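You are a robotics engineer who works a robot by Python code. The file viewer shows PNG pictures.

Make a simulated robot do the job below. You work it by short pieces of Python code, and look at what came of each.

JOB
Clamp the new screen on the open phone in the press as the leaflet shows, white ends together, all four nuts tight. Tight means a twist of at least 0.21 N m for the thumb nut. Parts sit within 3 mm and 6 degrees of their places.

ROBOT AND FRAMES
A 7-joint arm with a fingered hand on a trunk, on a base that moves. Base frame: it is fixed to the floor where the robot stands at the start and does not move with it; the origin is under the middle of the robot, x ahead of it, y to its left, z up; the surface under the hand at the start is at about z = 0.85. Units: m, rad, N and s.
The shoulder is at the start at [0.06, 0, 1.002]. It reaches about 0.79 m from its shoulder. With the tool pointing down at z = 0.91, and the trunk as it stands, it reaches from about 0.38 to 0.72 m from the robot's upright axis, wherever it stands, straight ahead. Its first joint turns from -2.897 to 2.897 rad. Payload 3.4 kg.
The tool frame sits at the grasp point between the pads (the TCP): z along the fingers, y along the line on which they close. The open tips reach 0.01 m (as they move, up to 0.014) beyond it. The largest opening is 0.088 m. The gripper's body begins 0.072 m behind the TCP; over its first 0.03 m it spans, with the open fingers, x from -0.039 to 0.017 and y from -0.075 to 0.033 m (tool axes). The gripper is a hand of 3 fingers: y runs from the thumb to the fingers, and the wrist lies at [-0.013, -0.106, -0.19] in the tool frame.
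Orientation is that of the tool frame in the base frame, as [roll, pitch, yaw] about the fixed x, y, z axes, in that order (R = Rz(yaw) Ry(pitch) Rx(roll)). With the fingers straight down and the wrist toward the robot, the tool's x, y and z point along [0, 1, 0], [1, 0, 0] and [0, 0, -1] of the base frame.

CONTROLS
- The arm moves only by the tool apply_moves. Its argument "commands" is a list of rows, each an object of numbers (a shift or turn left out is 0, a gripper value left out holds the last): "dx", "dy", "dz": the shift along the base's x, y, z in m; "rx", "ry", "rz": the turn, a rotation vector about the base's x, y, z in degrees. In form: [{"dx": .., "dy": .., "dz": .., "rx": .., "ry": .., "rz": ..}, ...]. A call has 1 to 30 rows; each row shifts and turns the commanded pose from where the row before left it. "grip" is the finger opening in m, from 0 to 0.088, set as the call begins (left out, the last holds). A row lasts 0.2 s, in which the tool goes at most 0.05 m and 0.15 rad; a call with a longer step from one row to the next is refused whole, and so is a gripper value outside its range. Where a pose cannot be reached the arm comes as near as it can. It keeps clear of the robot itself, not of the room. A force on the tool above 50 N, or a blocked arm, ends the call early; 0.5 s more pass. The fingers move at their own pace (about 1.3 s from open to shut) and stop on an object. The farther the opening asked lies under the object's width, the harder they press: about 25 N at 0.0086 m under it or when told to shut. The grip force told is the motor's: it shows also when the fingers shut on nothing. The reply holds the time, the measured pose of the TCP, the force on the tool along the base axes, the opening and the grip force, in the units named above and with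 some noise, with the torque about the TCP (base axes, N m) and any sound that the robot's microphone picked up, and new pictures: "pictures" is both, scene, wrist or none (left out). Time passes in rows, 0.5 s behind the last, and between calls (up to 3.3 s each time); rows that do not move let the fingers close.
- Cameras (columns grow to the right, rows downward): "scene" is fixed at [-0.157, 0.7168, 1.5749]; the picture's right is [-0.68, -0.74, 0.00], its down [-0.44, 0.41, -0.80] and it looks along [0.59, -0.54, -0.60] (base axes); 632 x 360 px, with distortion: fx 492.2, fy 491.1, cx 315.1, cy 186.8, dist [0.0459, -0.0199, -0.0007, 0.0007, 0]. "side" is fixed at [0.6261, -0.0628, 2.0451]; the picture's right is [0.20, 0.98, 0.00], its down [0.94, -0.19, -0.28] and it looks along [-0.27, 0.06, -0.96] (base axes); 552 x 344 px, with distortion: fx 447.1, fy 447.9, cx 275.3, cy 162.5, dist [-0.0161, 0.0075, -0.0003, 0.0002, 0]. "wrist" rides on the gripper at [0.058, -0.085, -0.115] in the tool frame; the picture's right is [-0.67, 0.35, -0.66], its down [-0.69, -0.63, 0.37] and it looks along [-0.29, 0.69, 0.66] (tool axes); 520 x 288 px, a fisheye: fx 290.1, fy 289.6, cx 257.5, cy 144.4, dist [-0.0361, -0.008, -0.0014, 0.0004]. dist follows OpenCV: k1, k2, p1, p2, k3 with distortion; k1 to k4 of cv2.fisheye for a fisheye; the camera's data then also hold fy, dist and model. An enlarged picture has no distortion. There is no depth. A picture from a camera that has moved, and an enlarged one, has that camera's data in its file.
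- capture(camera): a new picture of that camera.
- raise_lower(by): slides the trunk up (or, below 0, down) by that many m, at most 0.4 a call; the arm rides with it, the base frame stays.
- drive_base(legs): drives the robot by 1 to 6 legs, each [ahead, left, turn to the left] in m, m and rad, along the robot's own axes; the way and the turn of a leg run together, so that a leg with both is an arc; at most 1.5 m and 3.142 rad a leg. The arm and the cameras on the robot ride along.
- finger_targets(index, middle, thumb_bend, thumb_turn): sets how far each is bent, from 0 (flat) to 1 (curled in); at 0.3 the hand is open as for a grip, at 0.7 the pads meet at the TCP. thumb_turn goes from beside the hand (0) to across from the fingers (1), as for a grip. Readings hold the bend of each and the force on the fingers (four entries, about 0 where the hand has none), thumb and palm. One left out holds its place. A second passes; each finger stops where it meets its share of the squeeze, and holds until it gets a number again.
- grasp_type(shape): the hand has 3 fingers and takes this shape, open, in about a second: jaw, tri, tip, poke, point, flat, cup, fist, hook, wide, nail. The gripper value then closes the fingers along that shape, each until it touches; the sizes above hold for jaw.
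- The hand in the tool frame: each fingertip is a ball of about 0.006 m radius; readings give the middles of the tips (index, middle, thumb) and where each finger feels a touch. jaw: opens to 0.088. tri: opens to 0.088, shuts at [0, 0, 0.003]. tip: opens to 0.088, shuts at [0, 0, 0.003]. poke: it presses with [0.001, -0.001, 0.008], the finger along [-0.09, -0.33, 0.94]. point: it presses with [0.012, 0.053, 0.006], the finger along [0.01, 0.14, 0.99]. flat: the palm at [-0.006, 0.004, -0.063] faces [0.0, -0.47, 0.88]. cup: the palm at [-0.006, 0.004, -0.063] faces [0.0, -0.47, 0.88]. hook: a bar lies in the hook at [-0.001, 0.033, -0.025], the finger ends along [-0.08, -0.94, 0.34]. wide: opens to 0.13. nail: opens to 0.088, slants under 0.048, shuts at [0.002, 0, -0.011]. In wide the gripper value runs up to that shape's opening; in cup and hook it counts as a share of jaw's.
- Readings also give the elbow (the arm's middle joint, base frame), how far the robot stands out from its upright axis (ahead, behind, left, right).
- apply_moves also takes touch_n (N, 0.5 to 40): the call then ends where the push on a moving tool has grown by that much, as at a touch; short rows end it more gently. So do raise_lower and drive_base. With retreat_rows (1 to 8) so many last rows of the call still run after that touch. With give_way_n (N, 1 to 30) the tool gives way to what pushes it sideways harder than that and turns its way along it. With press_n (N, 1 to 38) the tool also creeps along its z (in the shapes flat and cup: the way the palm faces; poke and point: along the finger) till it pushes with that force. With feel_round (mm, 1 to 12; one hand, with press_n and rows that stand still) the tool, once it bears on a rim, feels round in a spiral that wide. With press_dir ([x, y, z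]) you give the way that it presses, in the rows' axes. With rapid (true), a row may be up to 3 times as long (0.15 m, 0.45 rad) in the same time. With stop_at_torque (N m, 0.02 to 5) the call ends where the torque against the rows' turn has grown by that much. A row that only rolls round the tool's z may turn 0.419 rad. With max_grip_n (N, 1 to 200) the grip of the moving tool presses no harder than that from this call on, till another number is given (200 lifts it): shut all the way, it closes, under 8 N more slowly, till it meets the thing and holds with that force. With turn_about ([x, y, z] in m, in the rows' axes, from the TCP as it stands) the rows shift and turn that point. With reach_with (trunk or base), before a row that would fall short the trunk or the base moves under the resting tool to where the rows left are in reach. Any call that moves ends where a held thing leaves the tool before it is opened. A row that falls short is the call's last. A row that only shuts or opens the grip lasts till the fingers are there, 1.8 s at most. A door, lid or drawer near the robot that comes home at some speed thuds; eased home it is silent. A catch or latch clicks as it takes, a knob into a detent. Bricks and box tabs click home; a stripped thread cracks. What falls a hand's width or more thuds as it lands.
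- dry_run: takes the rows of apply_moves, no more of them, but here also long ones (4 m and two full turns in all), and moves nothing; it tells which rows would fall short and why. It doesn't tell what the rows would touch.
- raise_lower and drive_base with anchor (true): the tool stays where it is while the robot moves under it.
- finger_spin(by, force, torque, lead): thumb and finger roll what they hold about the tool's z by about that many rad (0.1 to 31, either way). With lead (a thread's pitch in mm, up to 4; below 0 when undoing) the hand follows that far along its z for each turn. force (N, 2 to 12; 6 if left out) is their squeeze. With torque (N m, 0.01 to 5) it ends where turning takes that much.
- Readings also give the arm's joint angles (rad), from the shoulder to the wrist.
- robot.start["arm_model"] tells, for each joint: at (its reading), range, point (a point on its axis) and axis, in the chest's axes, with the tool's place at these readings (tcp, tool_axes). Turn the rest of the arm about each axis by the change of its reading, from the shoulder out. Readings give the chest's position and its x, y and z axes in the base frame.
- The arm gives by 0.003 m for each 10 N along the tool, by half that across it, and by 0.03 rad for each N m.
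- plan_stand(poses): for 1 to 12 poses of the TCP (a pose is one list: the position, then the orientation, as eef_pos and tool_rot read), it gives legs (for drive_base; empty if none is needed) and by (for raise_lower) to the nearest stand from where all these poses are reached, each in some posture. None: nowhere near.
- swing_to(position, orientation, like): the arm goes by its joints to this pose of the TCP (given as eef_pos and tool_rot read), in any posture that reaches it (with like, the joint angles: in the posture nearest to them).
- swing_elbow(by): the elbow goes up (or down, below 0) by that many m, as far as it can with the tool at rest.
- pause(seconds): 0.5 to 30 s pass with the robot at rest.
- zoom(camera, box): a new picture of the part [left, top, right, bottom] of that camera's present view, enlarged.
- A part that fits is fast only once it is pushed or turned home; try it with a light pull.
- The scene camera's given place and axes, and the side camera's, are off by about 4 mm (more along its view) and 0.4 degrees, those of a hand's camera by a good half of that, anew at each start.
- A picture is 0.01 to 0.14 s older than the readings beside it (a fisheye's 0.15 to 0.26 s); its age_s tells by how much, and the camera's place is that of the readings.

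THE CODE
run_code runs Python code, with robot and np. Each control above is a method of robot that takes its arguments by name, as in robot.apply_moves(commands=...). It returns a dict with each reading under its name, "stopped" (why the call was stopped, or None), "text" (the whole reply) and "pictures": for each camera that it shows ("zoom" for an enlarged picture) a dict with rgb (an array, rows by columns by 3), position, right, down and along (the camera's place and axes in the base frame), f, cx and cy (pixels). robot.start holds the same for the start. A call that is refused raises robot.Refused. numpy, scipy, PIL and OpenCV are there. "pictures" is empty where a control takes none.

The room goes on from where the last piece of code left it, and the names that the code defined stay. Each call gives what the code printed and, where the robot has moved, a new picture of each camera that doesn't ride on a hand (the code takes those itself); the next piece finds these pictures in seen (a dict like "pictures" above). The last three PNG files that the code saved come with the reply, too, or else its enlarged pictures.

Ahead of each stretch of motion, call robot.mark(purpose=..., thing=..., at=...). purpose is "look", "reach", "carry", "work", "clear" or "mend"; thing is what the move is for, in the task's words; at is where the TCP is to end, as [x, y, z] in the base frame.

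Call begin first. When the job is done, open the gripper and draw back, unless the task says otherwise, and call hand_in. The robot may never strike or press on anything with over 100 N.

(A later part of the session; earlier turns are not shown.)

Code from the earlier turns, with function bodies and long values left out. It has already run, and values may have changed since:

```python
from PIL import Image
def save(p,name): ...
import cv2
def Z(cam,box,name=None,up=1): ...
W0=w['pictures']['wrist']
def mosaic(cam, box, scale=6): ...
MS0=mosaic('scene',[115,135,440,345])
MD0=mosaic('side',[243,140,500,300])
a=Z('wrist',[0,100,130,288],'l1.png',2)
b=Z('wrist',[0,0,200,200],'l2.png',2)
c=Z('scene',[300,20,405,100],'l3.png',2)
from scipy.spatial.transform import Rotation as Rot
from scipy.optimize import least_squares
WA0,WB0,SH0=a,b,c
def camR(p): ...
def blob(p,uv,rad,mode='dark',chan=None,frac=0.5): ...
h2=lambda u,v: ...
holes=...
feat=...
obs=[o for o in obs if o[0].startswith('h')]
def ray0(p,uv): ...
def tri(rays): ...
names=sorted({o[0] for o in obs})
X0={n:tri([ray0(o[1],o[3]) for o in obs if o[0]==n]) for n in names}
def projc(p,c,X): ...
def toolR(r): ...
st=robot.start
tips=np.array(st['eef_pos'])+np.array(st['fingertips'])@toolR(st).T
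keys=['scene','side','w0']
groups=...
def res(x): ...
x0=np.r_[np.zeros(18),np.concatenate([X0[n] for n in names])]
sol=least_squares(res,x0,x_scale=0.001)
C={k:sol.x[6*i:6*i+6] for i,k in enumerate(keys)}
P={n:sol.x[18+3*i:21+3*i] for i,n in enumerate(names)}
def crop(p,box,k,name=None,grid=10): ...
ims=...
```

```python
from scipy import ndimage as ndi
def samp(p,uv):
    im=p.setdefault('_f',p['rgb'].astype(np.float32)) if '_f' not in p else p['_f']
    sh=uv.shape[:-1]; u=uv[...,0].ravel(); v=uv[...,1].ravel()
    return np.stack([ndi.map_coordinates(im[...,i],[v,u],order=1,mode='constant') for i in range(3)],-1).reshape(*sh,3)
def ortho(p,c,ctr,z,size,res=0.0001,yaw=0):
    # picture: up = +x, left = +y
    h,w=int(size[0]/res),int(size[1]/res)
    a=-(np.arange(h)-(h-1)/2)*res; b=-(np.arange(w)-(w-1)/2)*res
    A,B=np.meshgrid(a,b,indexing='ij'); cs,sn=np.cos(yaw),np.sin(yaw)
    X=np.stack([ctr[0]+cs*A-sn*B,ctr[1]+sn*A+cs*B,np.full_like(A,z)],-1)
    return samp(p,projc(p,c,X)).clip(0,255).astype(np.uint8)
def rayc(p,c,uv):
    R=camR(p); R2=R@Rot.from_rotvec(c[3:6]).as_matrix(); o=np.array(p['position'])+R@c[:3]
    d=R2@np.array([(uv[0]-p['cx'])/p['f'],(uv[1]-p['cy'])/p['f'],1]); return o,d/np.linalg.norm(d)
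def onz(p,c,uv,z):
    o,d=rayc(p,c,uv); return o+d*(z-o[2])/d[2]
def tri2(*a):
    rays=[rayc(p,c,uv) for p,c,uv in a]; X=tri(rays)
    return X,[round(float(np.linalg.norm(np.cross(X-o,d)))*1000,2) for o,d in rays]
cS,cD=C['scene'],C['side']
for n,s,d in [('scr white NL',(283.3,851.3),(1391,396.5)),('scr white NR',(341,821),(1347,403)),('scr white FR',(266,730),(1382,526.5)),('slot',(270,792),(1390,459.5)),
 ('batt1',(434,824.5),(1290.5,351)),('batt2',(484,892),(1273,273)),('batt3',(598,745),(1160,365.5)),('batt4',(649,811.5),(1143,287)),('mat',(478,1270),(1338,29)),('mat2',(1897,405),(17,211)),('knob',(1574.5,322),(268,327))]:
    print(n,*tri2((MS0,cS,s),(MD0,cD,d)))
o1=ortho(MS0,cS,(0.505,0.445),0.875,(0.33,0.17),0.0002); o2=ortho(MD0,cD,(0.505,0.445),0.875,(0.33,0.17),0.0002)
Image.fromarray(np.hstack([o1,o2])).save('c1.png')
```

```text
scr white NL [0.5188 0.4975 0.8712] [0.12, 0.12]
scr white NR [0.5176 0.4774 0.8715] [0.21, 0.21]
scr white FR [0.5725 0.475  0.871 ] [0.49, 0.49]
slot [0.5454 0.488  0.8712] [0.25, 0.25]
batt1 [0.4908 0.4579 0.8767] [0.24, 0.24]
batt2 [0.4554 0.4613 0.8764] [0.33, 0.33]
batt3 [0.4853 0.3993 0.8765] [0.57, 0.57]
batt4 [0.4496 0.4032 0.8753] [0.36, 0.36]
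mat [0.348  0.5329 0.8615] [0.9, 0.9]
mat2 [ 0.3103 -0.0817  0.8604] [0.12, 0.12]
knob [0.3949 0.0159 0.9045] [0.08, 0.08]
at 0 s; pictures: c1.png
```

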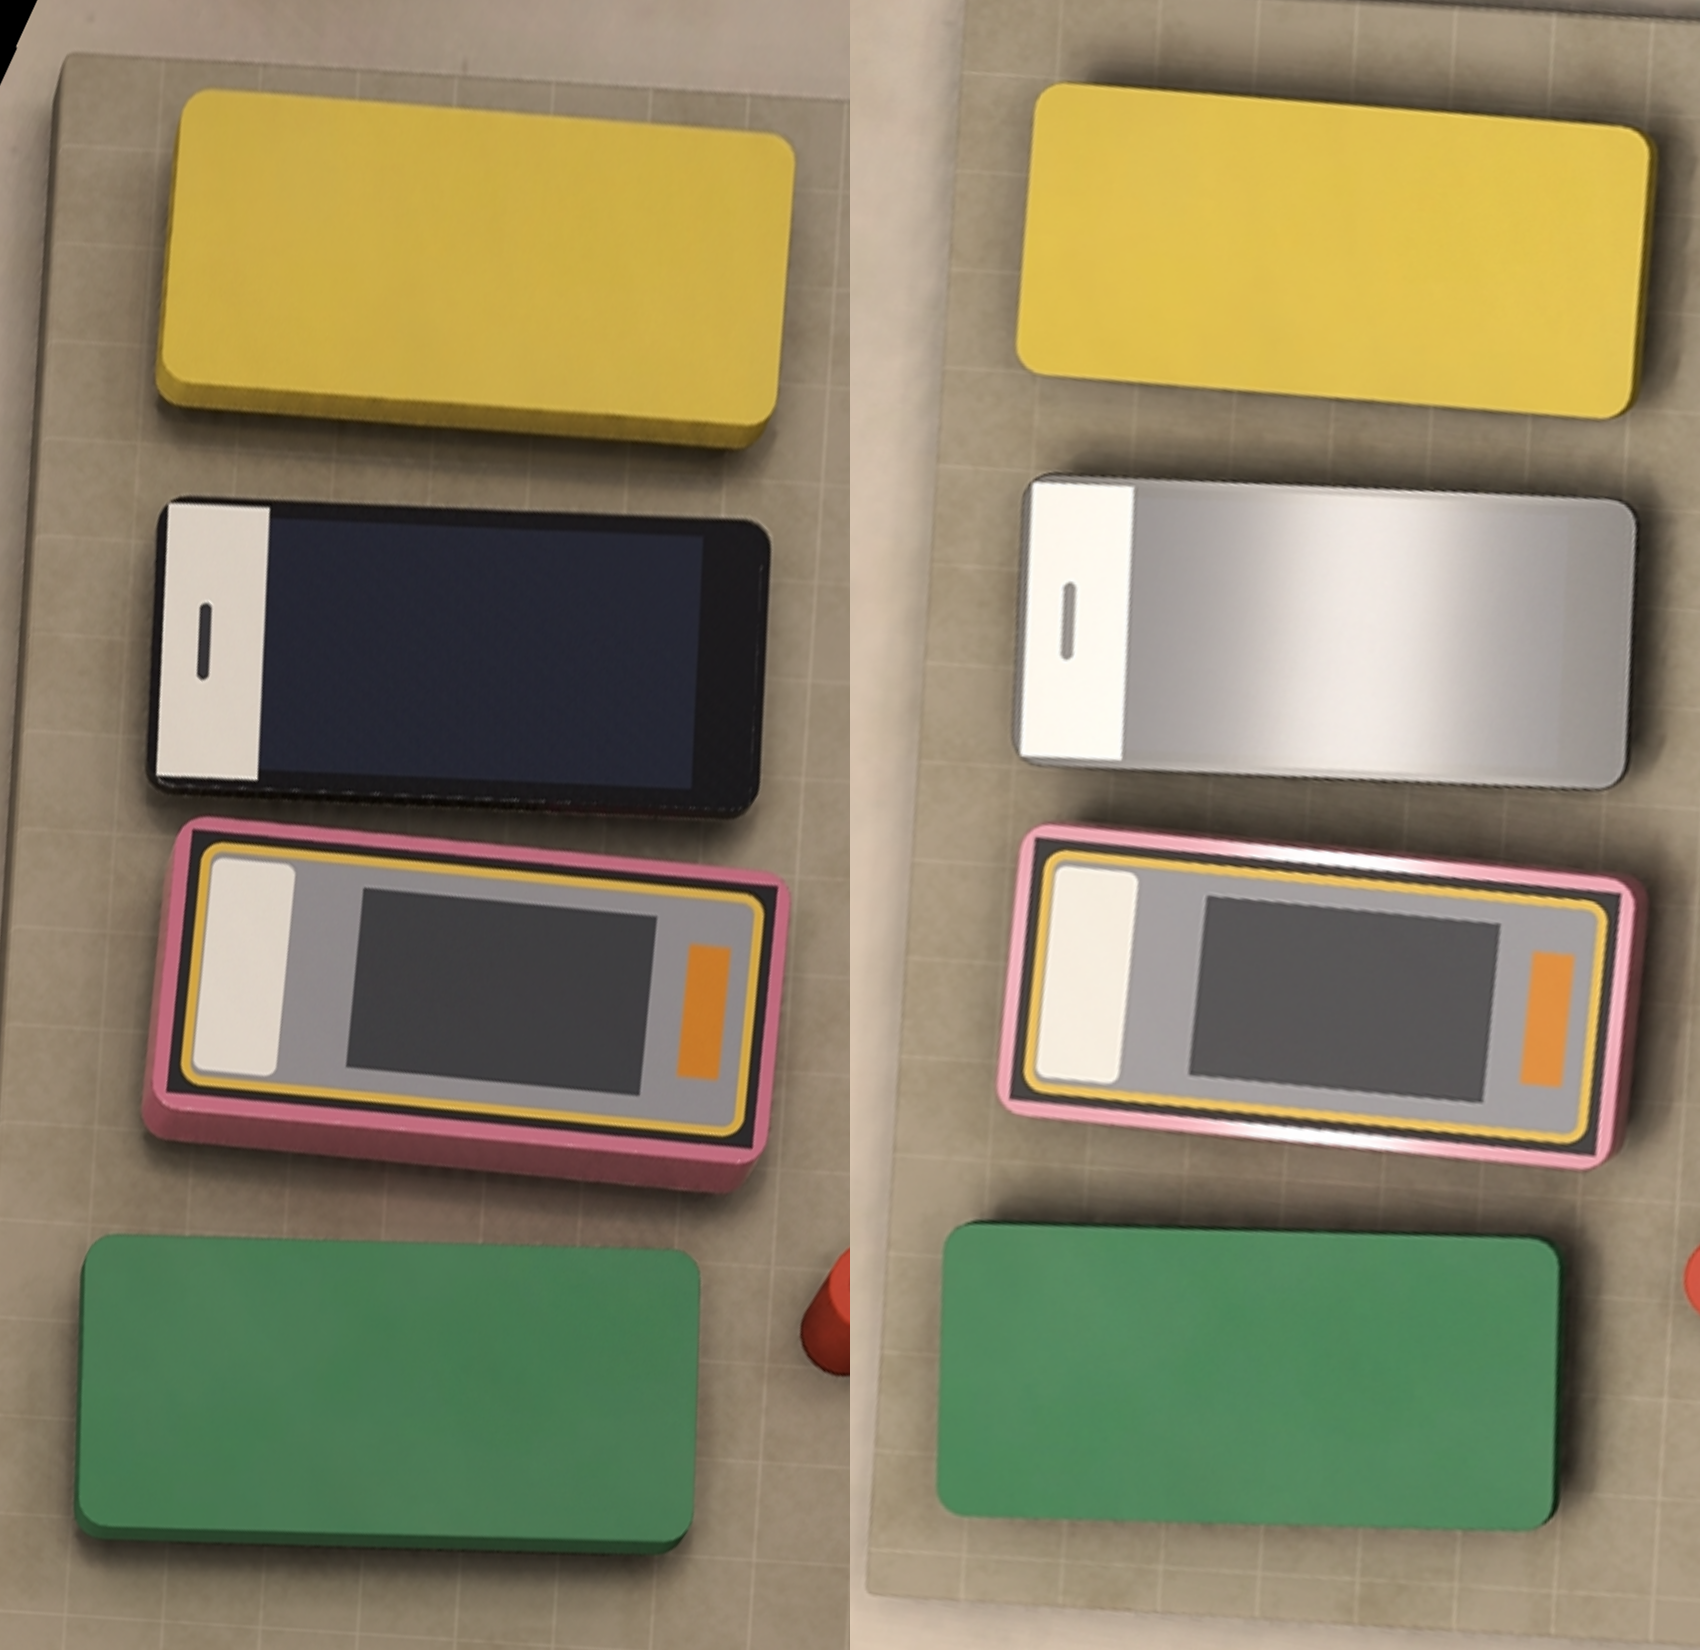

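View /workdir/runs/start0/c1.png

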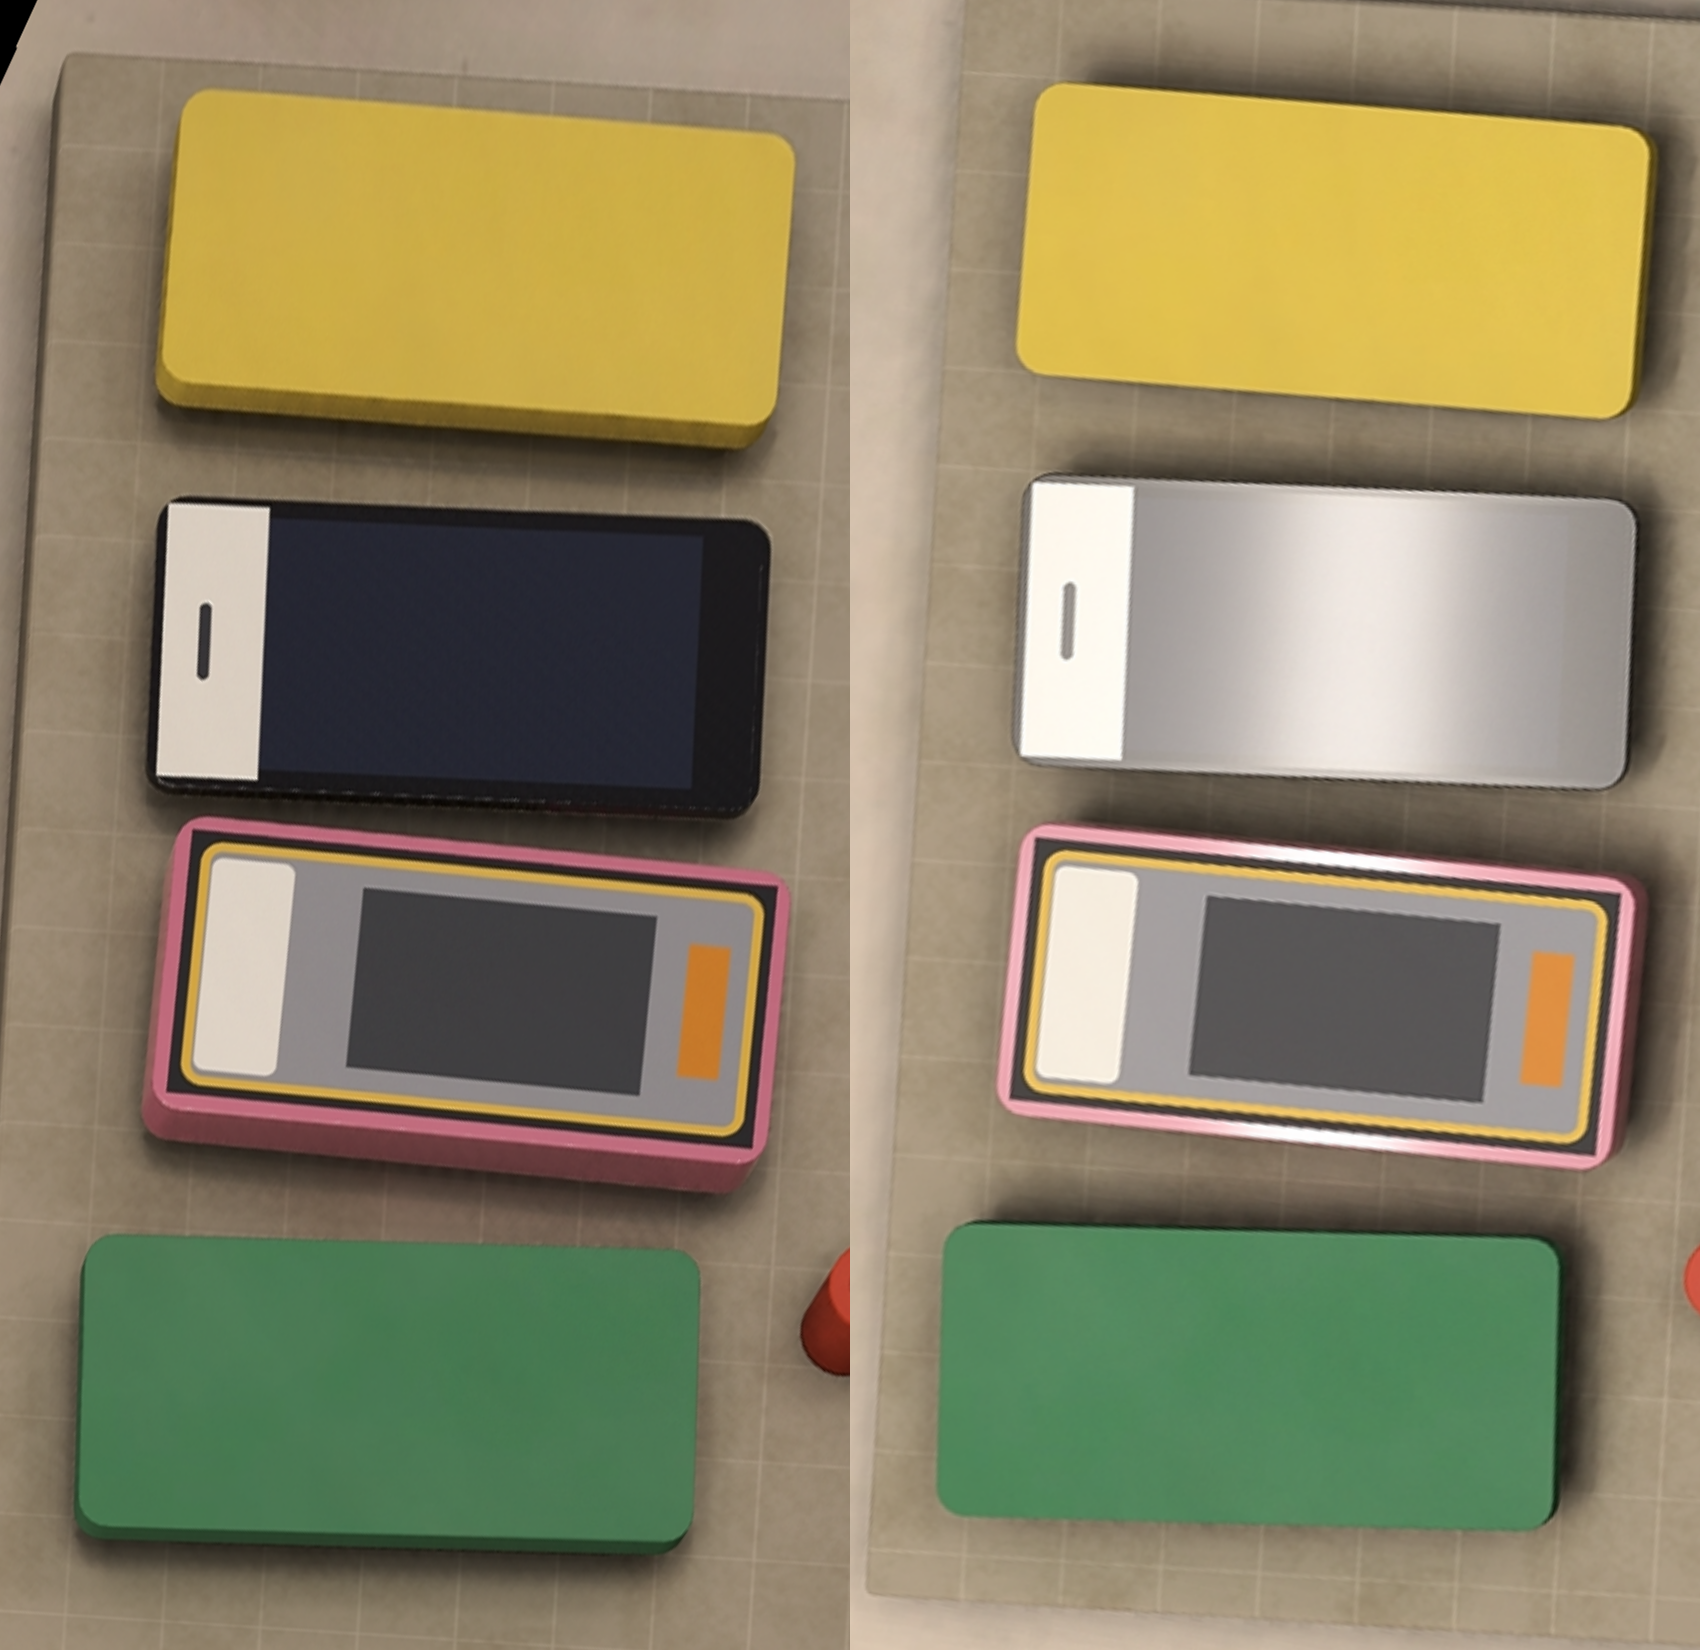

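```python
r=robot.capture(camera='wrist'); print(r.keys(), r['text'])
def edge_pts(p,c,X,N,span=0.003,step=0.00005,w=None):
    # strongest colour edge along world direction N through the points X
    ts=np.arange(-span,span+1e-9,step)
    pts=X[:,None,:]+ts[None,:,None]*N[:,None,:]
    col=samp(p,projc(p,c,pts))
    g=ndi.gaussian_filter1d(col,3,axis=1,order=1)
    m=np.linalg.norm(g,axis=2) if w is None else g@np.array(w,float)
    return ts[m[:,4:-4].argmax(1)+4], m[:,4:-4].max(1)
def rect_sides(ctr,yaw,z,W=0.0585,L=0.1235,n=25):
    ex=np.array([np.cos(yaw),np.sin(yaw),0]); ey=np.array([-np.sin(yaw),np.cos(yaw),0]); c0=np.array([ctr[0],ctr[1],z])
    s=np.linspace(-1,1,n)[:,None]
    return {'F':(c0+ex*W/2+s*ey*(L/2-0.008),ex),'N':(c0-ex*W/2+s*ey*(L/2-0.008),-ex),'L':(c0+ey*L/2+s*ex*(W/2-0.008),ey),'R':(c0-ey*L/2+s*ex*(W/2-0.008),-ey)}
def rect_meas(p,c,ctr,yaw,z,sides='FNLR',span=0.0015,**k):
    out={}
    for s,(X,nn) in rect_sides(ctr,yaw,z,**k).items():
        if s not in sides: continue
        t,m=edge_pts(p,c,X,np.tile(nn,(len(X),1)),span)
        u=np.linalg.norm(X-X[0],axis=1); u-=u.mean()
        from scipy.stats import theilslopes
        sl,ic,_,_=theilslopes(t,u)
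        out[s]=(round(float(np.median(t-sl*u))*1000,2),round(float(np.degrees(sl)*{'F':-1,'N':1,'L':1,'R':-1}[s]),2))
    return out
def o2w(u,v): return np.array([0.505-(v-824.5)*0.0002,0.445-(u-424.5)*0.0002])
flat={'yellow':[o2w(1334-850,251),np.radians(-4.3),0.8735],'screen':[o2w(1325-850,631),np.radians(-2.4),0.8712],'phone':[o2w(1316-850,996),np.radians(-5.4),0.8765],'green':[o2w(1248-850,1376),np.radians(-1.4),0.8725]}
for n,(ct,yw,z) in flat.items():
    print(n,ct,'side',rect_meas(MD0,cD,ct,yw,z),'scene',rect_meas(MS0,cS,ct,yw,z))
YAW=np.arctan2(-(P['sFL']-P['sFR']+P['sNL']-P['sNR'])[0],(P['sFL']-P['sFR']+P['sNL']-P['sNR'])[1]); print(np.degrees(YAW), np.mean([P[h] for h in holes],0))
p0=np.array(st['eef_pos'])
for n in ['p1','p6','hNR','hNL','sNR','r4','knob']:
    T=P.get(n,np.array([0.3949,0.0159,0.9]))
    d=T-p0
    print(n,robot.dry_run(commands=[dict(dx=d[0],dy=d[1],dz=d[2],rz=-3.6)])['text'])
```

```text
dict_keys(['stopped', 'text', 'taken', 'pictures']) taken
yellow [0.6197 0.4331] side {'F': (0.12, -0.16), 'N': (-0.05, -0.21), 'L': (0.97, -0.1), 'R': (-1.0, -0.0)} scene {'F': (0.58, -0.3), 'N': (-0.2, 0.0), 'L': (0.54, -0.29), 'R': (-0.62, -0.07)}
screen [0.5437 0.4349] side {'F': (-0.61, -0.09), 'N': (0.28, -0.06), 'L': (-0.02, -0.19), 'R': (-1.18, 0.07)} scene {'F': (-0.75, -0.0), 'N': (0.81, -0.11), 'L': (-0.28, -0.2), 'R': (-1.18, -0.35)}
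phone [0.4707 0.4367] side {'F': (0.13, -0.03), 'N': (-0.27, -0.21), 'L': (-0.63, -0.2), 'R': (0.34, -0.12)} scene {'F': (0.02, -0.23), 'N': (0.12, -0.08), 'L': (-0.59, -0.3), 'R': (0.2, -0.0)}
green [0.3947 0.4503] side {'F': (-0.67, -0.1), 'N': (0.93, -0.17), 'L': (1.2, 0.0), 'R': (-1.17, -0.17)} scene {'F': (-0.16, -0.18), 'N': (0.47, -0.16), 'L': (0.82, -0.12), 'R': (-0.71, -0.23)}
-3.5822732753421023 [0.4082 0.2207 0.8756]
p1 every row is in reach
fingertips at the last pose, as now bent (base frame): [[0.564, 0.29, 0.888], [0.564, 0.276, 0.887], [0.465, 0.291, 0.889]]
p6 every row is in reach
fingertips at the last pose, as now bent (base frame): [[0.555, 0.141, 0.888], [0.555, 0.127, 0.887], [0.456, 0.142, 0.889]]
hNR every row is in reach
fingertips at the last pose, as now bent (base frame): [[0.419, 0.188, 0.876], [0.419, 0.174, 0.875], [0.32, 0.19, 0.877]]
hNL every row is in reach
fingertips at the last pose, as now bent (base frame): [[0.423, 0.26, 0.876], [0.424, 0.246, 0.875], [0.324, 0.261, 0.877]]
sNR every row is in reach
fingertips at the last pose, as now bent (base frame): [[0.403, 0.156, 0.924], [0.403, 0.142, 0.923], [0.304, 0.157, 0.925]]
r4 every row is in reach
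fingertips at the last pose, as now bent (base frame): [[0.651, -0.084, 0.874], [0.651, -0.098, 0.873], [0.552, -0.082, 0.875]]
knob every row is in reach
fingertips at the last pose, as now bent (base frame): [[0.444, 0.017, 0.9], [0.444, 0.003, 0.899], [0.345, 0.018, 0.901]]
at 0 s; pictures: scene, side
```

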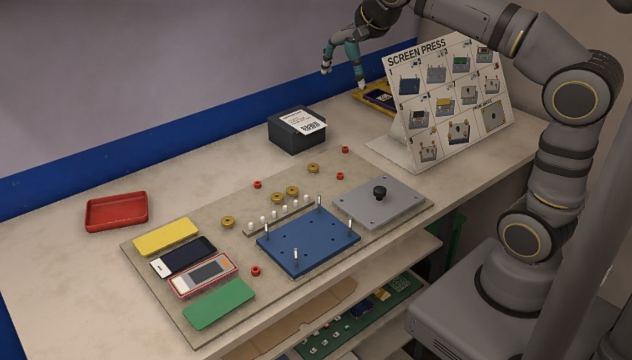

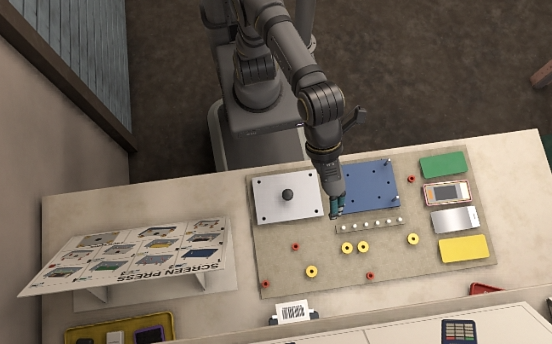

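```python
R0=np.array([[0,1,0],[1,0,0],[0,0,-1]],float).T
def Ryaw(deg): return Rot.from_euler('z',deg,degrees=True).as_matrix()@R0
class S: pass
S.p=np.array(st['eef_pos'],float); S.R=R0.copy(); S.last=st; S.log=[]
def brief(r):
    R=toolR(r); e=Rot.from_matrix(R@R0.T).as_rotvec(degrees=True)
    print('t',r['time_s'],'pos',r['eef_pos'],'cmd',S.p,'rot',e.round(2),'F',r['wrist_force'],'T',r['wrist_torque'],'w',r['grip_width'],'gf',r['grasp_force'],'stop',r['stopped'])
def path_rows(pts,Rt,vmax=0.04,nmin=3,ease=True,round_r=0.03,rot_span=(0,1)):
    # smooth path from the commanded pose through pts, corners rounded, eased at both ends
    pts=[S.p.copy()]+[np.array(q,float) for q in pts]
    dense=[pts[0]]
    for i in range(1,len(pts)-1):
        a,b,c=pts[i-1],pts[i],pts[i+1]
        ra=min(round_r,np.linalg.norm(b-a)*0.5); rc=min(round_r,np.linalg.norm(c-b)*0.5)
        A=b+(a-b)/np.linalg.norm(a-b)*ra; Cc=b+(c-b)/np.linalg.norm(c-b)*rc
        for t in np.linspace(0,1,12): dense.append((1-t)**2*A+2*t*(1-t)*b+t*t*Cc)
    dense.append(pts[-1]); dense=np.array(dense)
    s=np.r_[0,np.cumsum(np.linalg.norm(np.diff(dense,axis=0),axis=1)+1e-9)]; L=s[-1]
    rv=Rot.from_matrix(Rt@S.R.T).as_rotvec(); ang=np.linalg.norm(rv)
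    k=1.5 if ease else 1
    n=int(max(nmin,np.ceil(k*L/vmax),np.ceil(k*ang/0.13/(rot_span[1]-rot_span[0]))))
    t=np.linspace(0,1,n+1); u=3*t**2-2*t**3 if ease else t
    Q=np.stack([np.interp(u*L,s,dense[:,i]) for i in range(3)],1)
    tr=((t-rot_span[0])/(rot_span[1]-rot_span[0])).clip(0,1); ur=3*tr**2-2*tr**3 if ease else tr
    rows=[]
    for i in range(n):
        d=Q[i+1]-Q[i]; w=np.degrees(rv*(ur[i+1]-ur[i]))
        rows.append(dict(dx=float(d[0]),dy=float(d[1]),dz=float(d[2]),rx=float(w[0]),ry=float(w[1]),rz=float(w[2])))
    return rows
def run(rows,quiet=False,**k):
    r=robot.apply_moves(commands=rows,**k)
    for q in rows:
        S.p=S.p+np.array([q.get('dx',0),q.get('dy',0),q.get('dz',0)])
        S.R=Rot.from_rotvec([q.get('rx',0),q.get('ry',0),q.get('rz',0)],degrees=True).as_matrix()@S.R
    S.last=r; S.log.append((S.p.copy(),S.R.copy(),r))
    if not quiet: brief(r)
    return r
def go(pts,yaw=None,Rt=None,vmax=0.04,nmin=3,ease=True,round_r=0.03,rot_span=(0,1),still=0,**k):
    if np.ndim(pts)==1: pts=[pts]
    if Rt is None: Rt=S.R if yaw is None else Ryaw(yaw)
    return run(path_rows(pts,Rt,vmax,nmin,ease,round_r,rot_span)+[dict(dx=0.0)]*still,**k)
YD=float(np.degrees(YAW))
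T=P['p6']+[0.001,0.002,0.035]
robot.mark(purpose='reach',thing='first pin',at=(P['p6']+[0.001,0.002,-0.006]).tolist())
r=go([T+[0,0,0.05],T],yaw=YD,grip=0.028,still=1,pictures='wrist')
print(r['text'])
w=r['pictures']['wrist']; Image.fromarray(w['rgb']).resize((1040,576),Image.LANCZOS).save('w.png')
print({k:v for k,v in w.items() if k!='rgb'})
```

```text
t 3.4 pos [0.506, 0.14, 0.9255] cmd [0.507  0.1419 0.9235] rot [-0.06 -0.03 -3.66] F [1.2, -0.5, -0.9] T [0.03, -0.01, 0.0] w 0.0268 gf 0.1 stop None
time_s: 3.4
eef_pos: [0.506, 0.14, 0.9255]
tool_rot: [3.141, 0.001, 1.507]
wrist_force: [1.2, -0.5, -0.9]
wrist_torque: [0.03, -0.01, 0.0]
grip_width: 0.0268
grasp_force: 0.1
shape: jaw
bend: [0.58, 0.58, 0.58, 1.0]
finger forces: [0.1, 0.0, 0.0, 0.0, 0.0, 0.0]
fingertips: [[0.0044, 0.0196, 0.0029], [-0.0085, 0.019, 0.0026], [-0.0002, -0.0201, 0.0029]]
joint angles: [-0.152, 0.202, 0.243, 1.93, -0.67, 0.51, 0.949]
elbow: [0.1445, 0.0215, 1.2511]
joints allow a turn about the tool's z of: [2.094, -0.175]
trunk travel left (down, up): [-0.475, 0.115]
robot x, y, heading: [-0.0014, -0.0016, -0.004]
stands out: [0.557, 0.245, 0.239, 0.236]
chest position: [-0.001, 0.0003, 1.0014]
chest axes: [[1.0, 0.0, 0.0003], [0.0, 1.0, -0.0007], [-0.0003, 0.0007, 1.0]]
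{'position': array([0.426 , 0.2043, 1.0392]), 'right': array([ 0.3065, -0.6895,  0.6563]), 'down': array([-0.6712, -0.6454, -0.3646]), 'along': array([ 0.6749, -0.3288, -0.6606]), 'f': 290.1, 'cx': 257.5, 'cy': 144.4, 'fy': 289.6, 'dist': array([-0.0361, -0.008 , -0.0014,  0.0004]), 'model': 'fisheye', 'age_s': 0.193}
at 3 s; pictures: scene, side, w.png
```

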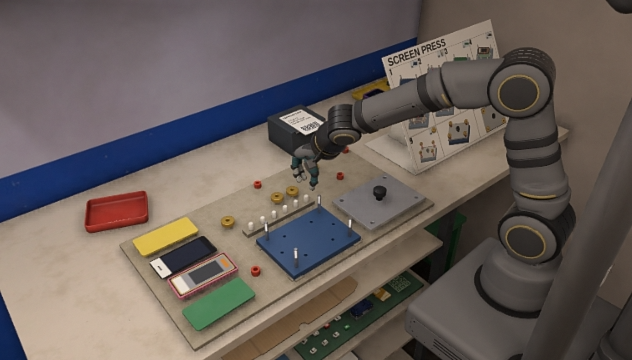

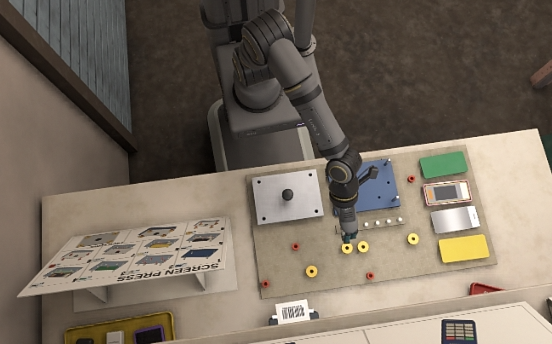

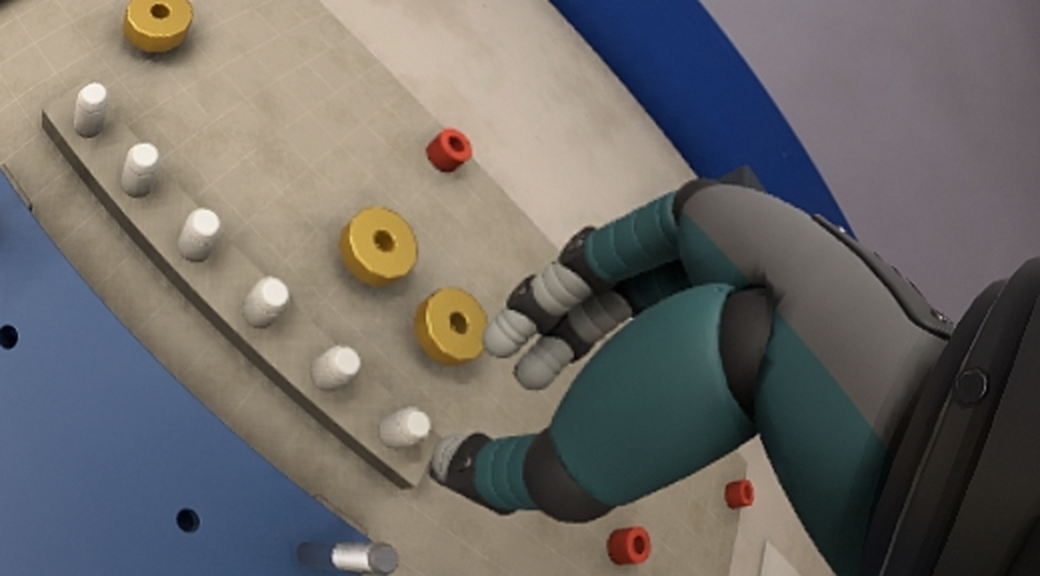

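```python
def camtool(r,w):
    R=toolR(r); return R.T@(np.array(w['position'])-np.array(r['eef_pos'])), R.T@camR(w)
print(camtool(st,W0)); print(camtool(r,w))
R1=r
WA1=Z('wrist',[0,0,250,288],'l1.png',2); print({k:v for k,v in WA1.items() if k!='rgb'})
WB1=Z('wrist',[150,90,330,270],'l2.png',2)
SH1=Z('scene',[255,150,360,210],'l3.png',2)
for n in ['p1','p2','p3','p4','p5','p6','n1','n2','n3','r2','hFL','hFR','sFR']:
    print(n,projc(WA1,C['w0'],P[n])*2+0.5,projc(WB1,C['w0'],P[n])*2+0.5)
tips=np.array(r['eef_pos'])+np.array(r['fingertips'])@toolR(r).T
print(projc(WB1,C['w0'],tips)*2+0.5, projc(SH1,C['scene'],tips)*2+0.5)
```

```text
(array([ 0.0589, -0.0865, -0.1166]), array([[-0.6681, -0.6877, -0.2843],
       [ 0.3501, -0.6276,  0.6953],
       [-0.6566,  0.365 ,  0.6601]]))
(array([ 0.059 , -0.0839, -0.1138]), array([[-0.6692, -0.6865, -0.2844],
       [ 0.3502, -0.6289,  0.6941],
       [-0.6554,  0.3649,  0.6613]]))
{'position': array([0.426 , 0.2043, 1.0392]), 'right': array([ 0.3065, -0.6895,  0.6563]), 'down': array([-0.6712, -0.6454, -0.3646]), 'along': array([ 0.6749, -0.3288, -0.6606]), 'f': 287.5, 'cx': 495.9, 'cy': 260.9, 'age_s': 0.193}
p1 [419.8329 257.558 ] [-849.1575 -382.917 ]
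p2 [537.7462 358.3507] [-544.5926 -122.5739]
p3 [641.9151 447.3943] [-275.529   107.4219]
p4 [734.6931 527.0744] [-35.8874 313.2319]
p5 [817.6937 598.0703] [178.4995 496.6113]
p6 [892.7994 662.6653] [372.4944 663.4575]
n1 [522.3621 155.0946] [-584.3291 -647.5755]
n2 [858.823  474.3628] [284.7348 177.0803]
n3 [936.1548 557.3858] [484.4794 391.5251]
r2 [932.3067 374.7229] [474.5398 -80.2854]
hFL [240.4168 595.4602] [-1312.5817   489.8697]
hFR [586.5454 811.4954] [-418.5466 1047.8793]
sFR [846.4184 827.76  ] [ 252.6942 1089.8898]
[[595.4081 432.8739]
 [672.9969 512.1336]
 [470.954  763.5932]] [[528.5945 359.2234]
 [584.2544 333.9279]
 [678.3841 447.9891]]
at 3 s; pictures: l1.png, l2.png, l3.png
```

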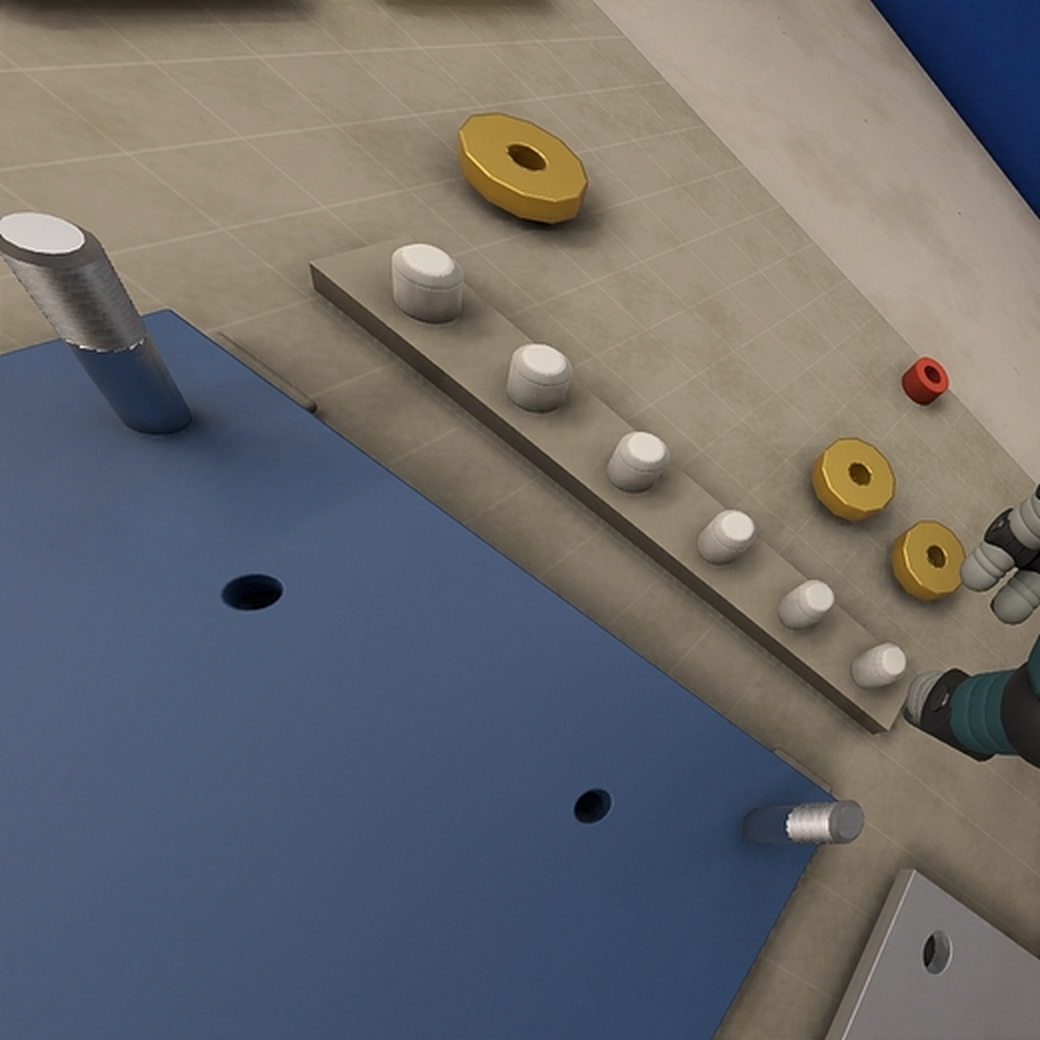

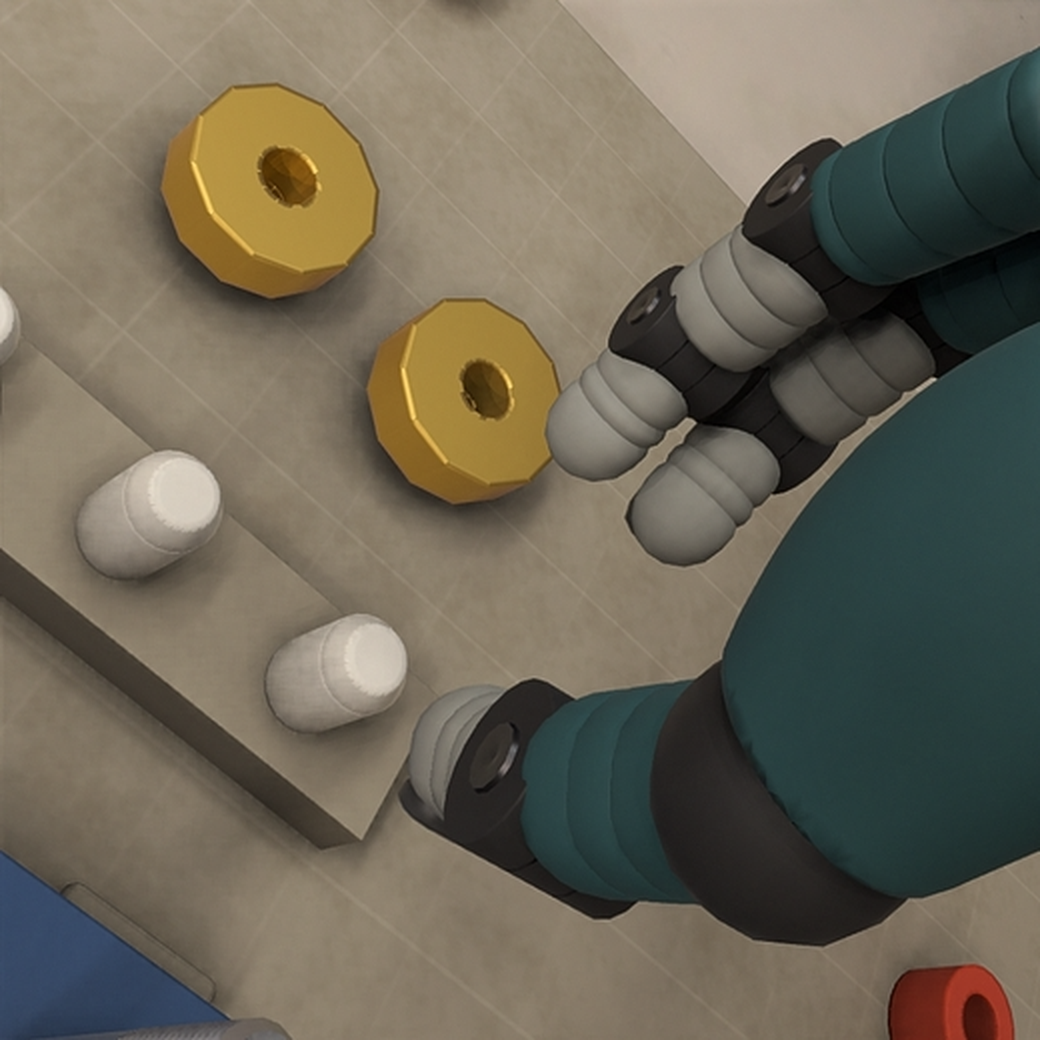

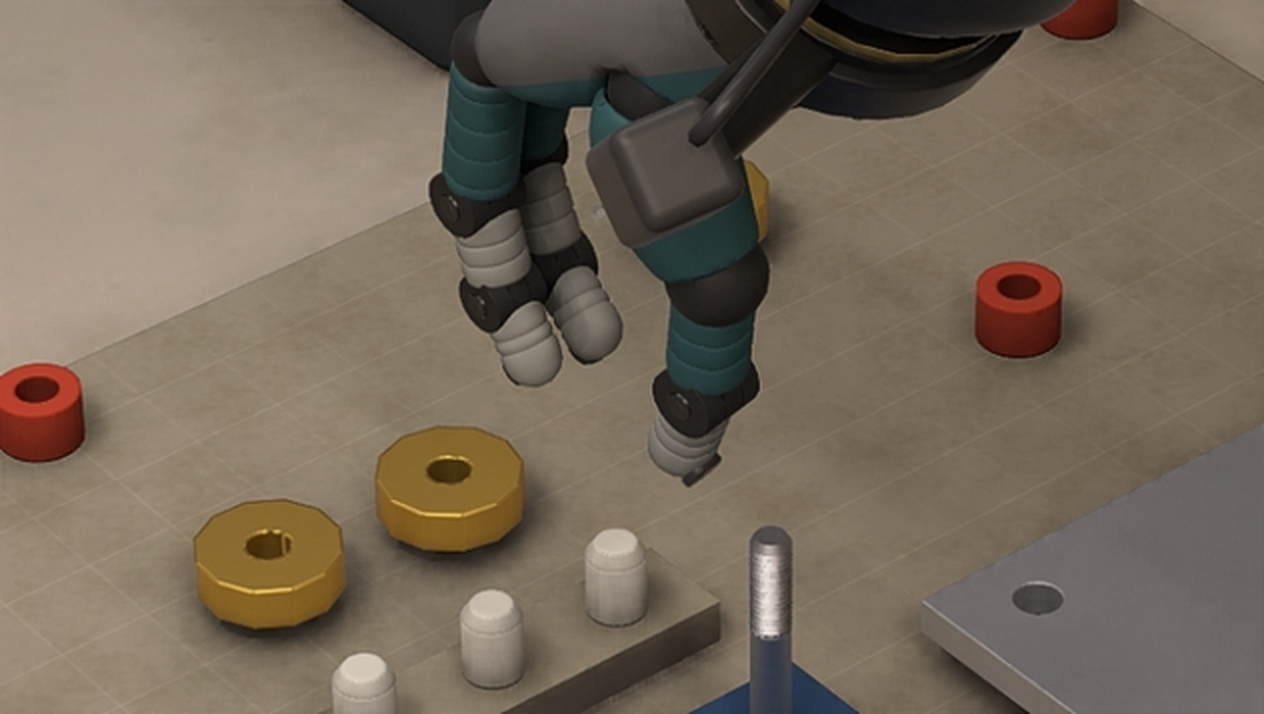

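```python
OFF=np.array([0.0585,-0.085,-0.115])
RCT=Rot.from_matrix([camtool(st,W0)[1],camtool(R1,w)[1]]).mean().as_matrix()
def tool_from_cam(w):
    R=camR(w)@RCT.T; return np.array(w['position'])-R@OFF,R
print(tool_from_cam(W0)[0],tool_from_cam(w)[0])
for n,uv in {'p1':(427,260),'p2':(543,359),'p3':(646,447),'p4':(737,526),'p5':(820,596),'p6':(893,660),'n1':(526,157),'n2':(860,473),'n3':(936,556),'r2':(932.5,373.5),'sFR':(847.5,821.5),'tFL':(937,952),'cFL':(170,309)}.items():
    obs.append((n,WA1,'w1',np.array(h2(*uv))-0.1,0.6))
for n,uv,rad in(('hFL',(252,591.5),24),('hFR',(592.5,805.5),15)):
    q,sz=blob(WA1,h2(*uv),rad,chan=[0,0.3,0.7],frac=0.6); print(q*2+.5,sz); obs.append((n,WA1,'w1',q,0.4))
for n,uv in {'p5':(184,492),'p6':(376,659),'n2':(289,176),'n3':(487,389)}.items():
    obs.append((n,WB1,'w1',np.array(h2(*uv))-0.1,0.8))
shots={'w0':W0,'w1':w}
tipobs=[('w0',st['fingertips'][0],SH0,'scene',h2(375,461)),('w0',st['fingertips'][2],SH0,'scene',h2(715,594)),
('w1',R1['fingertips'][0],SH1,'scene',h2(531,357)),('w1',R1['fingertips'][1],SH1,'scene',h2(592,333)),('w1',R1['fingertips'][2],SH1,'scene',h2(680,445)),
('w1',R1['fingertips'][0],WB1,'w1',h2(598,428)),('w1',R1['fingertips'][1],WB1,'w1',h2(681,514))]
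def BA(shot_sig=(0.0004,0.001),verbose=True):
    global C,P,cS,cD,cW,E
    names=sorted({o[0] for o in obs}); sk=list(shots); ns=len(sk); o0=18+6*ns
    def unpack(x):
        C={k:x[6*i:6*i+6] for i,k in enumerate(['scene','side','wrist'])}
        E={k:x[18+6*i:24+6*i] for i,k in enumerate(sk)}
        for k in sk: C[k]=C['wrist']+E[k]
        return C,E,{n:x[o0+3*i:o0+3+3*i] for i,n in enumerate(names)}
    def res(x):
        C,E,P=unpack(x)
        r=[(projc(p,C[k],P[n])-uv)/s for n,p,k,uv,s in obs]
        for s,t,p,k,uv in tipobs:
            pc=np.array(shots[s]['position']); Rc=camR(shots[s]); R=Rc@Rot.from_rotvec(E[s][3:]).as_matrix()@RCT.T
            X=pc+Rc@E[s][:3]+R@(np.array(t)-OFF)
            d=np.linalg.norm(X-p['position'])
            r.append((projc(p,C[k],X)-uv)/(p['f']/d*0.0005))
        for k,s in(('scene',1),('side',1),('wrist',0.65)): r.append(C[k]/(s*np.array([.003,.003,.005,.005,.005,.005])))
        for k in sk: r.append(E[k]/np.repeat(shot_sig,3))
        for g in groups:
            z=np.array([P[n][2] for n in g]); r.append((z-z.mean())/0.0001)
        return np.concatenate(r)
    x0=np.r_[C['scene'],C['side'],C.get('wrist',C['w0']),np.zeros(6*ns),np.concatenate([P[n] for n in names])]
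    sol=least_squares(res,x0,x_scale=0.001,loss='soft_l1',f_scale=2)
    C,E,P=unpack(sol.x); cS,cD,cW=C['scene'],C['side'],C['wrist']
    if verbose:
        print('rms',np.sqrt(np.mean(sol.fun**2)))
        for k in['scene','side','wrist']: print(k,C[k])
        for k in sk: print(k,E[k]*1000)
        print('tips',sol.fun[2*len(obs):2*len(obs)+2*len(tipobs)].round(1))
        for n in names: print(n,P[n],np.abs(np.concatenate([(projc(o[1],C[o[2]],P[n])-o[3])/o[4] for o in obs if o[0]==n])).max().round(1))
BA()
print(np.linalg.norm(P['sFL']-P['sFR']),np.linalg.norm(P['sFL']-P['sNL']),np.linalg.norm(P['p1']-P['p6']),np.linalg.norm(P['hFL']-P['hFR']))
```

```text
[0.4573 0.0832 1.1743] [0.507  0.1404 0.9242]
[251.9829 592.0507] [17.7864 30.1277]
[591.9865 805.7698] [15.2701 19.9926]
rms 0.4837580279711626
scene [-0.0008 -0.0005 -0.0095  0.0017 -0.0032  0.0043]
side [ 0.0003 -0.001  -0.0001 -0.0009 -0.0007 -0.001 ]
wrist [-0.0017 -0.0003 -0.001   0.0005  0.0017 -0.0014]
w0 [ 0.0948 -0.1073  0.321   0.1709  0.5445  0.0507]
w1 [-0.0741  0.1447 -0.2537 -0.3055 -0.2901 -0.151 ]
tips [-0.5 -1.2  1.1 -0.   0.3  0.5 -1.9  0.1  0.2  0.5  0.8  1.1 -0.9 -0.8]
cFL [0.479  0.3061 0.8746] 1.5
cNL [0.3478 0.3139 0.8751] 1.8
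cNR [0.3365 0.1396 0.8751] 0.2
hFL [0.4458 0.2565 0.8751] 0.6
hFR [0.4413 0.1846 0.875 ] 0.4
hL [0.412  0.2911 0.875 ] 0.4
hNL [0.3741 0.261  0.875 ] 0.4
hNR [0.3696 0.1891 0.875 ] 0.5
hR [0.4034 0.1545 0.875 ] 0.2
n1 [0.5696 0.3145 0.8757] 0.6
n2 [0.5632 0.1816 0.8757] 0.7
n3 [0.5576 0.14   0.8757] 0.7
n4 [0.5963 0.0373 0.8757] 0.2
p1 [0.5149 0.2911 0.888 ] 1.8
p2 [0.5131 0.2613 0.888 ] 1.2
p3 [0.5114 0.2315 0.888 ] 0.8
p4 [0.5095 0.2016 0.888 ] 0.7
p5 [0.5078 0.1717 0.888 ] 1.1
p6 [0.5058 0.1416 0.888 ] 1.4
r1 [0.4133 0.357  0.8735] 0.3
r2 [0.6373 0.1821 0.8735] 1.1
r3 [0.5267 0.011  0.8735] 0.5
r4 [ 0.6029 -0.0838  0.8735] 0.6
sFL [0.462  0.2896 0.9235] 0.7
sFR [0.4532 0.1499 0.9234] 0.6
sNL [0.3621 0.2957 0.9235] 0.5
sNR [0.3534 0.1561 0.9235] 0.5
tFL [0.4483 0.0841 0.8763] 0.6
tFR [ 0.4397 -0.0557  0.8763] 0.4
tNL [0.3483 0.0905 0.8763] 0.3
tNR [ 0.3396 -0.0491  0.8763] 0.4
0.1400263557596712 0.10012508852398842 0.14978086170523347 0.07201560223423456
at 3 s; pictures: none, as the robot has not moved
```

```python
def now(sync=True):
    w=robot.capture(camera='wrist')['pictures']['wrist']; p,R=tool_from_cam(w); S.w=w; S.tp,S.tR=p,R
    if sync: S.p=p.copy(); S.R=R.copy()
    return p,R
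def show_now(sync=True):
    c=S.p.copy(); p,R=now(sync); print('tool',p,'err mm',((p-c)*1000).round(2),'rot',Rot.from_matrix(R@R0.T).as_rotvec(degrees=True).round(2))
show_now()
G=P['p6'].copy(); G[2]=0.8835; G+=Ryaw(YD)@[0.002,0,0]
r=go(G,yaw=YD,nmin=4,still=1)
show_now(False)
r=run([dict(dx=0.0)]*2,grip=0.0,max_grip_n=12)
print(r['text'])
show_now(False)
a=Z('wrist',[180,140,300,260],'l1.png',2)
b=Z('scene',[255,165,360,225],'l2.png',2)
```

```text
tool [0.507  0.1404 0.9242] err mm [ 0.01 -1.46  0.73] rot [-0.03  0.01 -3.69]
t 4.6 pos [0.5053, 0.1434, 0.8834] cmd [0.5059 0.1436 0.8835] rot [-0.17  0.1  -3.66] F [0.7, 0.4, 0.5] T [0.01, 0.04, 0.01] w 0.0268 gf 0.0 stop None
tool [0.5046 0.1437 0.8836] err mm [-1.39  0.03  0.12] rot [-0.18  0.05 -3.85]
t 6.1 pos [0.5054, 0.1434, 0.8835] cmd [0.5059 0.1436 0.8835] rot [-0.17  0.1  -3.66] F [-0.4, 0.3, -0.7] T [0.0, -0.02, -0.01] w 0.0055 gf 8.5 stop None
time_s: 6.1
eef_pos: [0.5054, 0.1434, 0.8835]
tool_rot: [-3.14, 0.003, 1.507]
wrist_force: [-0.4, 0.3, -0.7]
mean force: [0.28, 0.19, 0.23]
wrist_torque: [0.0, -0.02, -0.01]
grip_width: 0.0055
grasp_force: 8.5
shape: jaw
bend: [0.68, 0.68, 0.67, 1.0]
finger forces: [4.5, 4.2, 0.0, 0.1, 7.3, 0.0]
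fingertips: [[0.0055, 0.0081, 0.0029], [-0.0103, 0.0084, 0.0026], [0.0007, -0.0083, 0.0015]]
touch: [[0.002, 0.0058, 0.0027], [-0.0072, 0.0062, 0.0034], [0.0001, -0.0044, 0.0025]]
joint angles: [-0.225, 0.276, 0.176, 1.979, -0.845, 0.422, 1.147]
elbow: [0.1585, 0.0297, 1.2433]
joints allow a turn about the tool's z of: [2.269, -0.175]
trunk travel left (down, up): [-0.475, 0.115]
robot x, y, heading: [-0.0014, -0.0016, -0.004]
stands out: [0.548, 0.245, 0.239, 0.236]
chest position: [-0.0009, 0.0004, 1.0014]
chest axes: [[1.0, 0.0, 0.0002], [0.0, 1.0, -0.0008], [-0.0002, 0.0008, 1.0]]
tool [0.5047 0.1436 0.8837] err mm [-1.24 -0.03  0.23] rot [-0.16  0.03 -3.86]
at 6 s; pictures: scene, side, l1.png, l2.png
```

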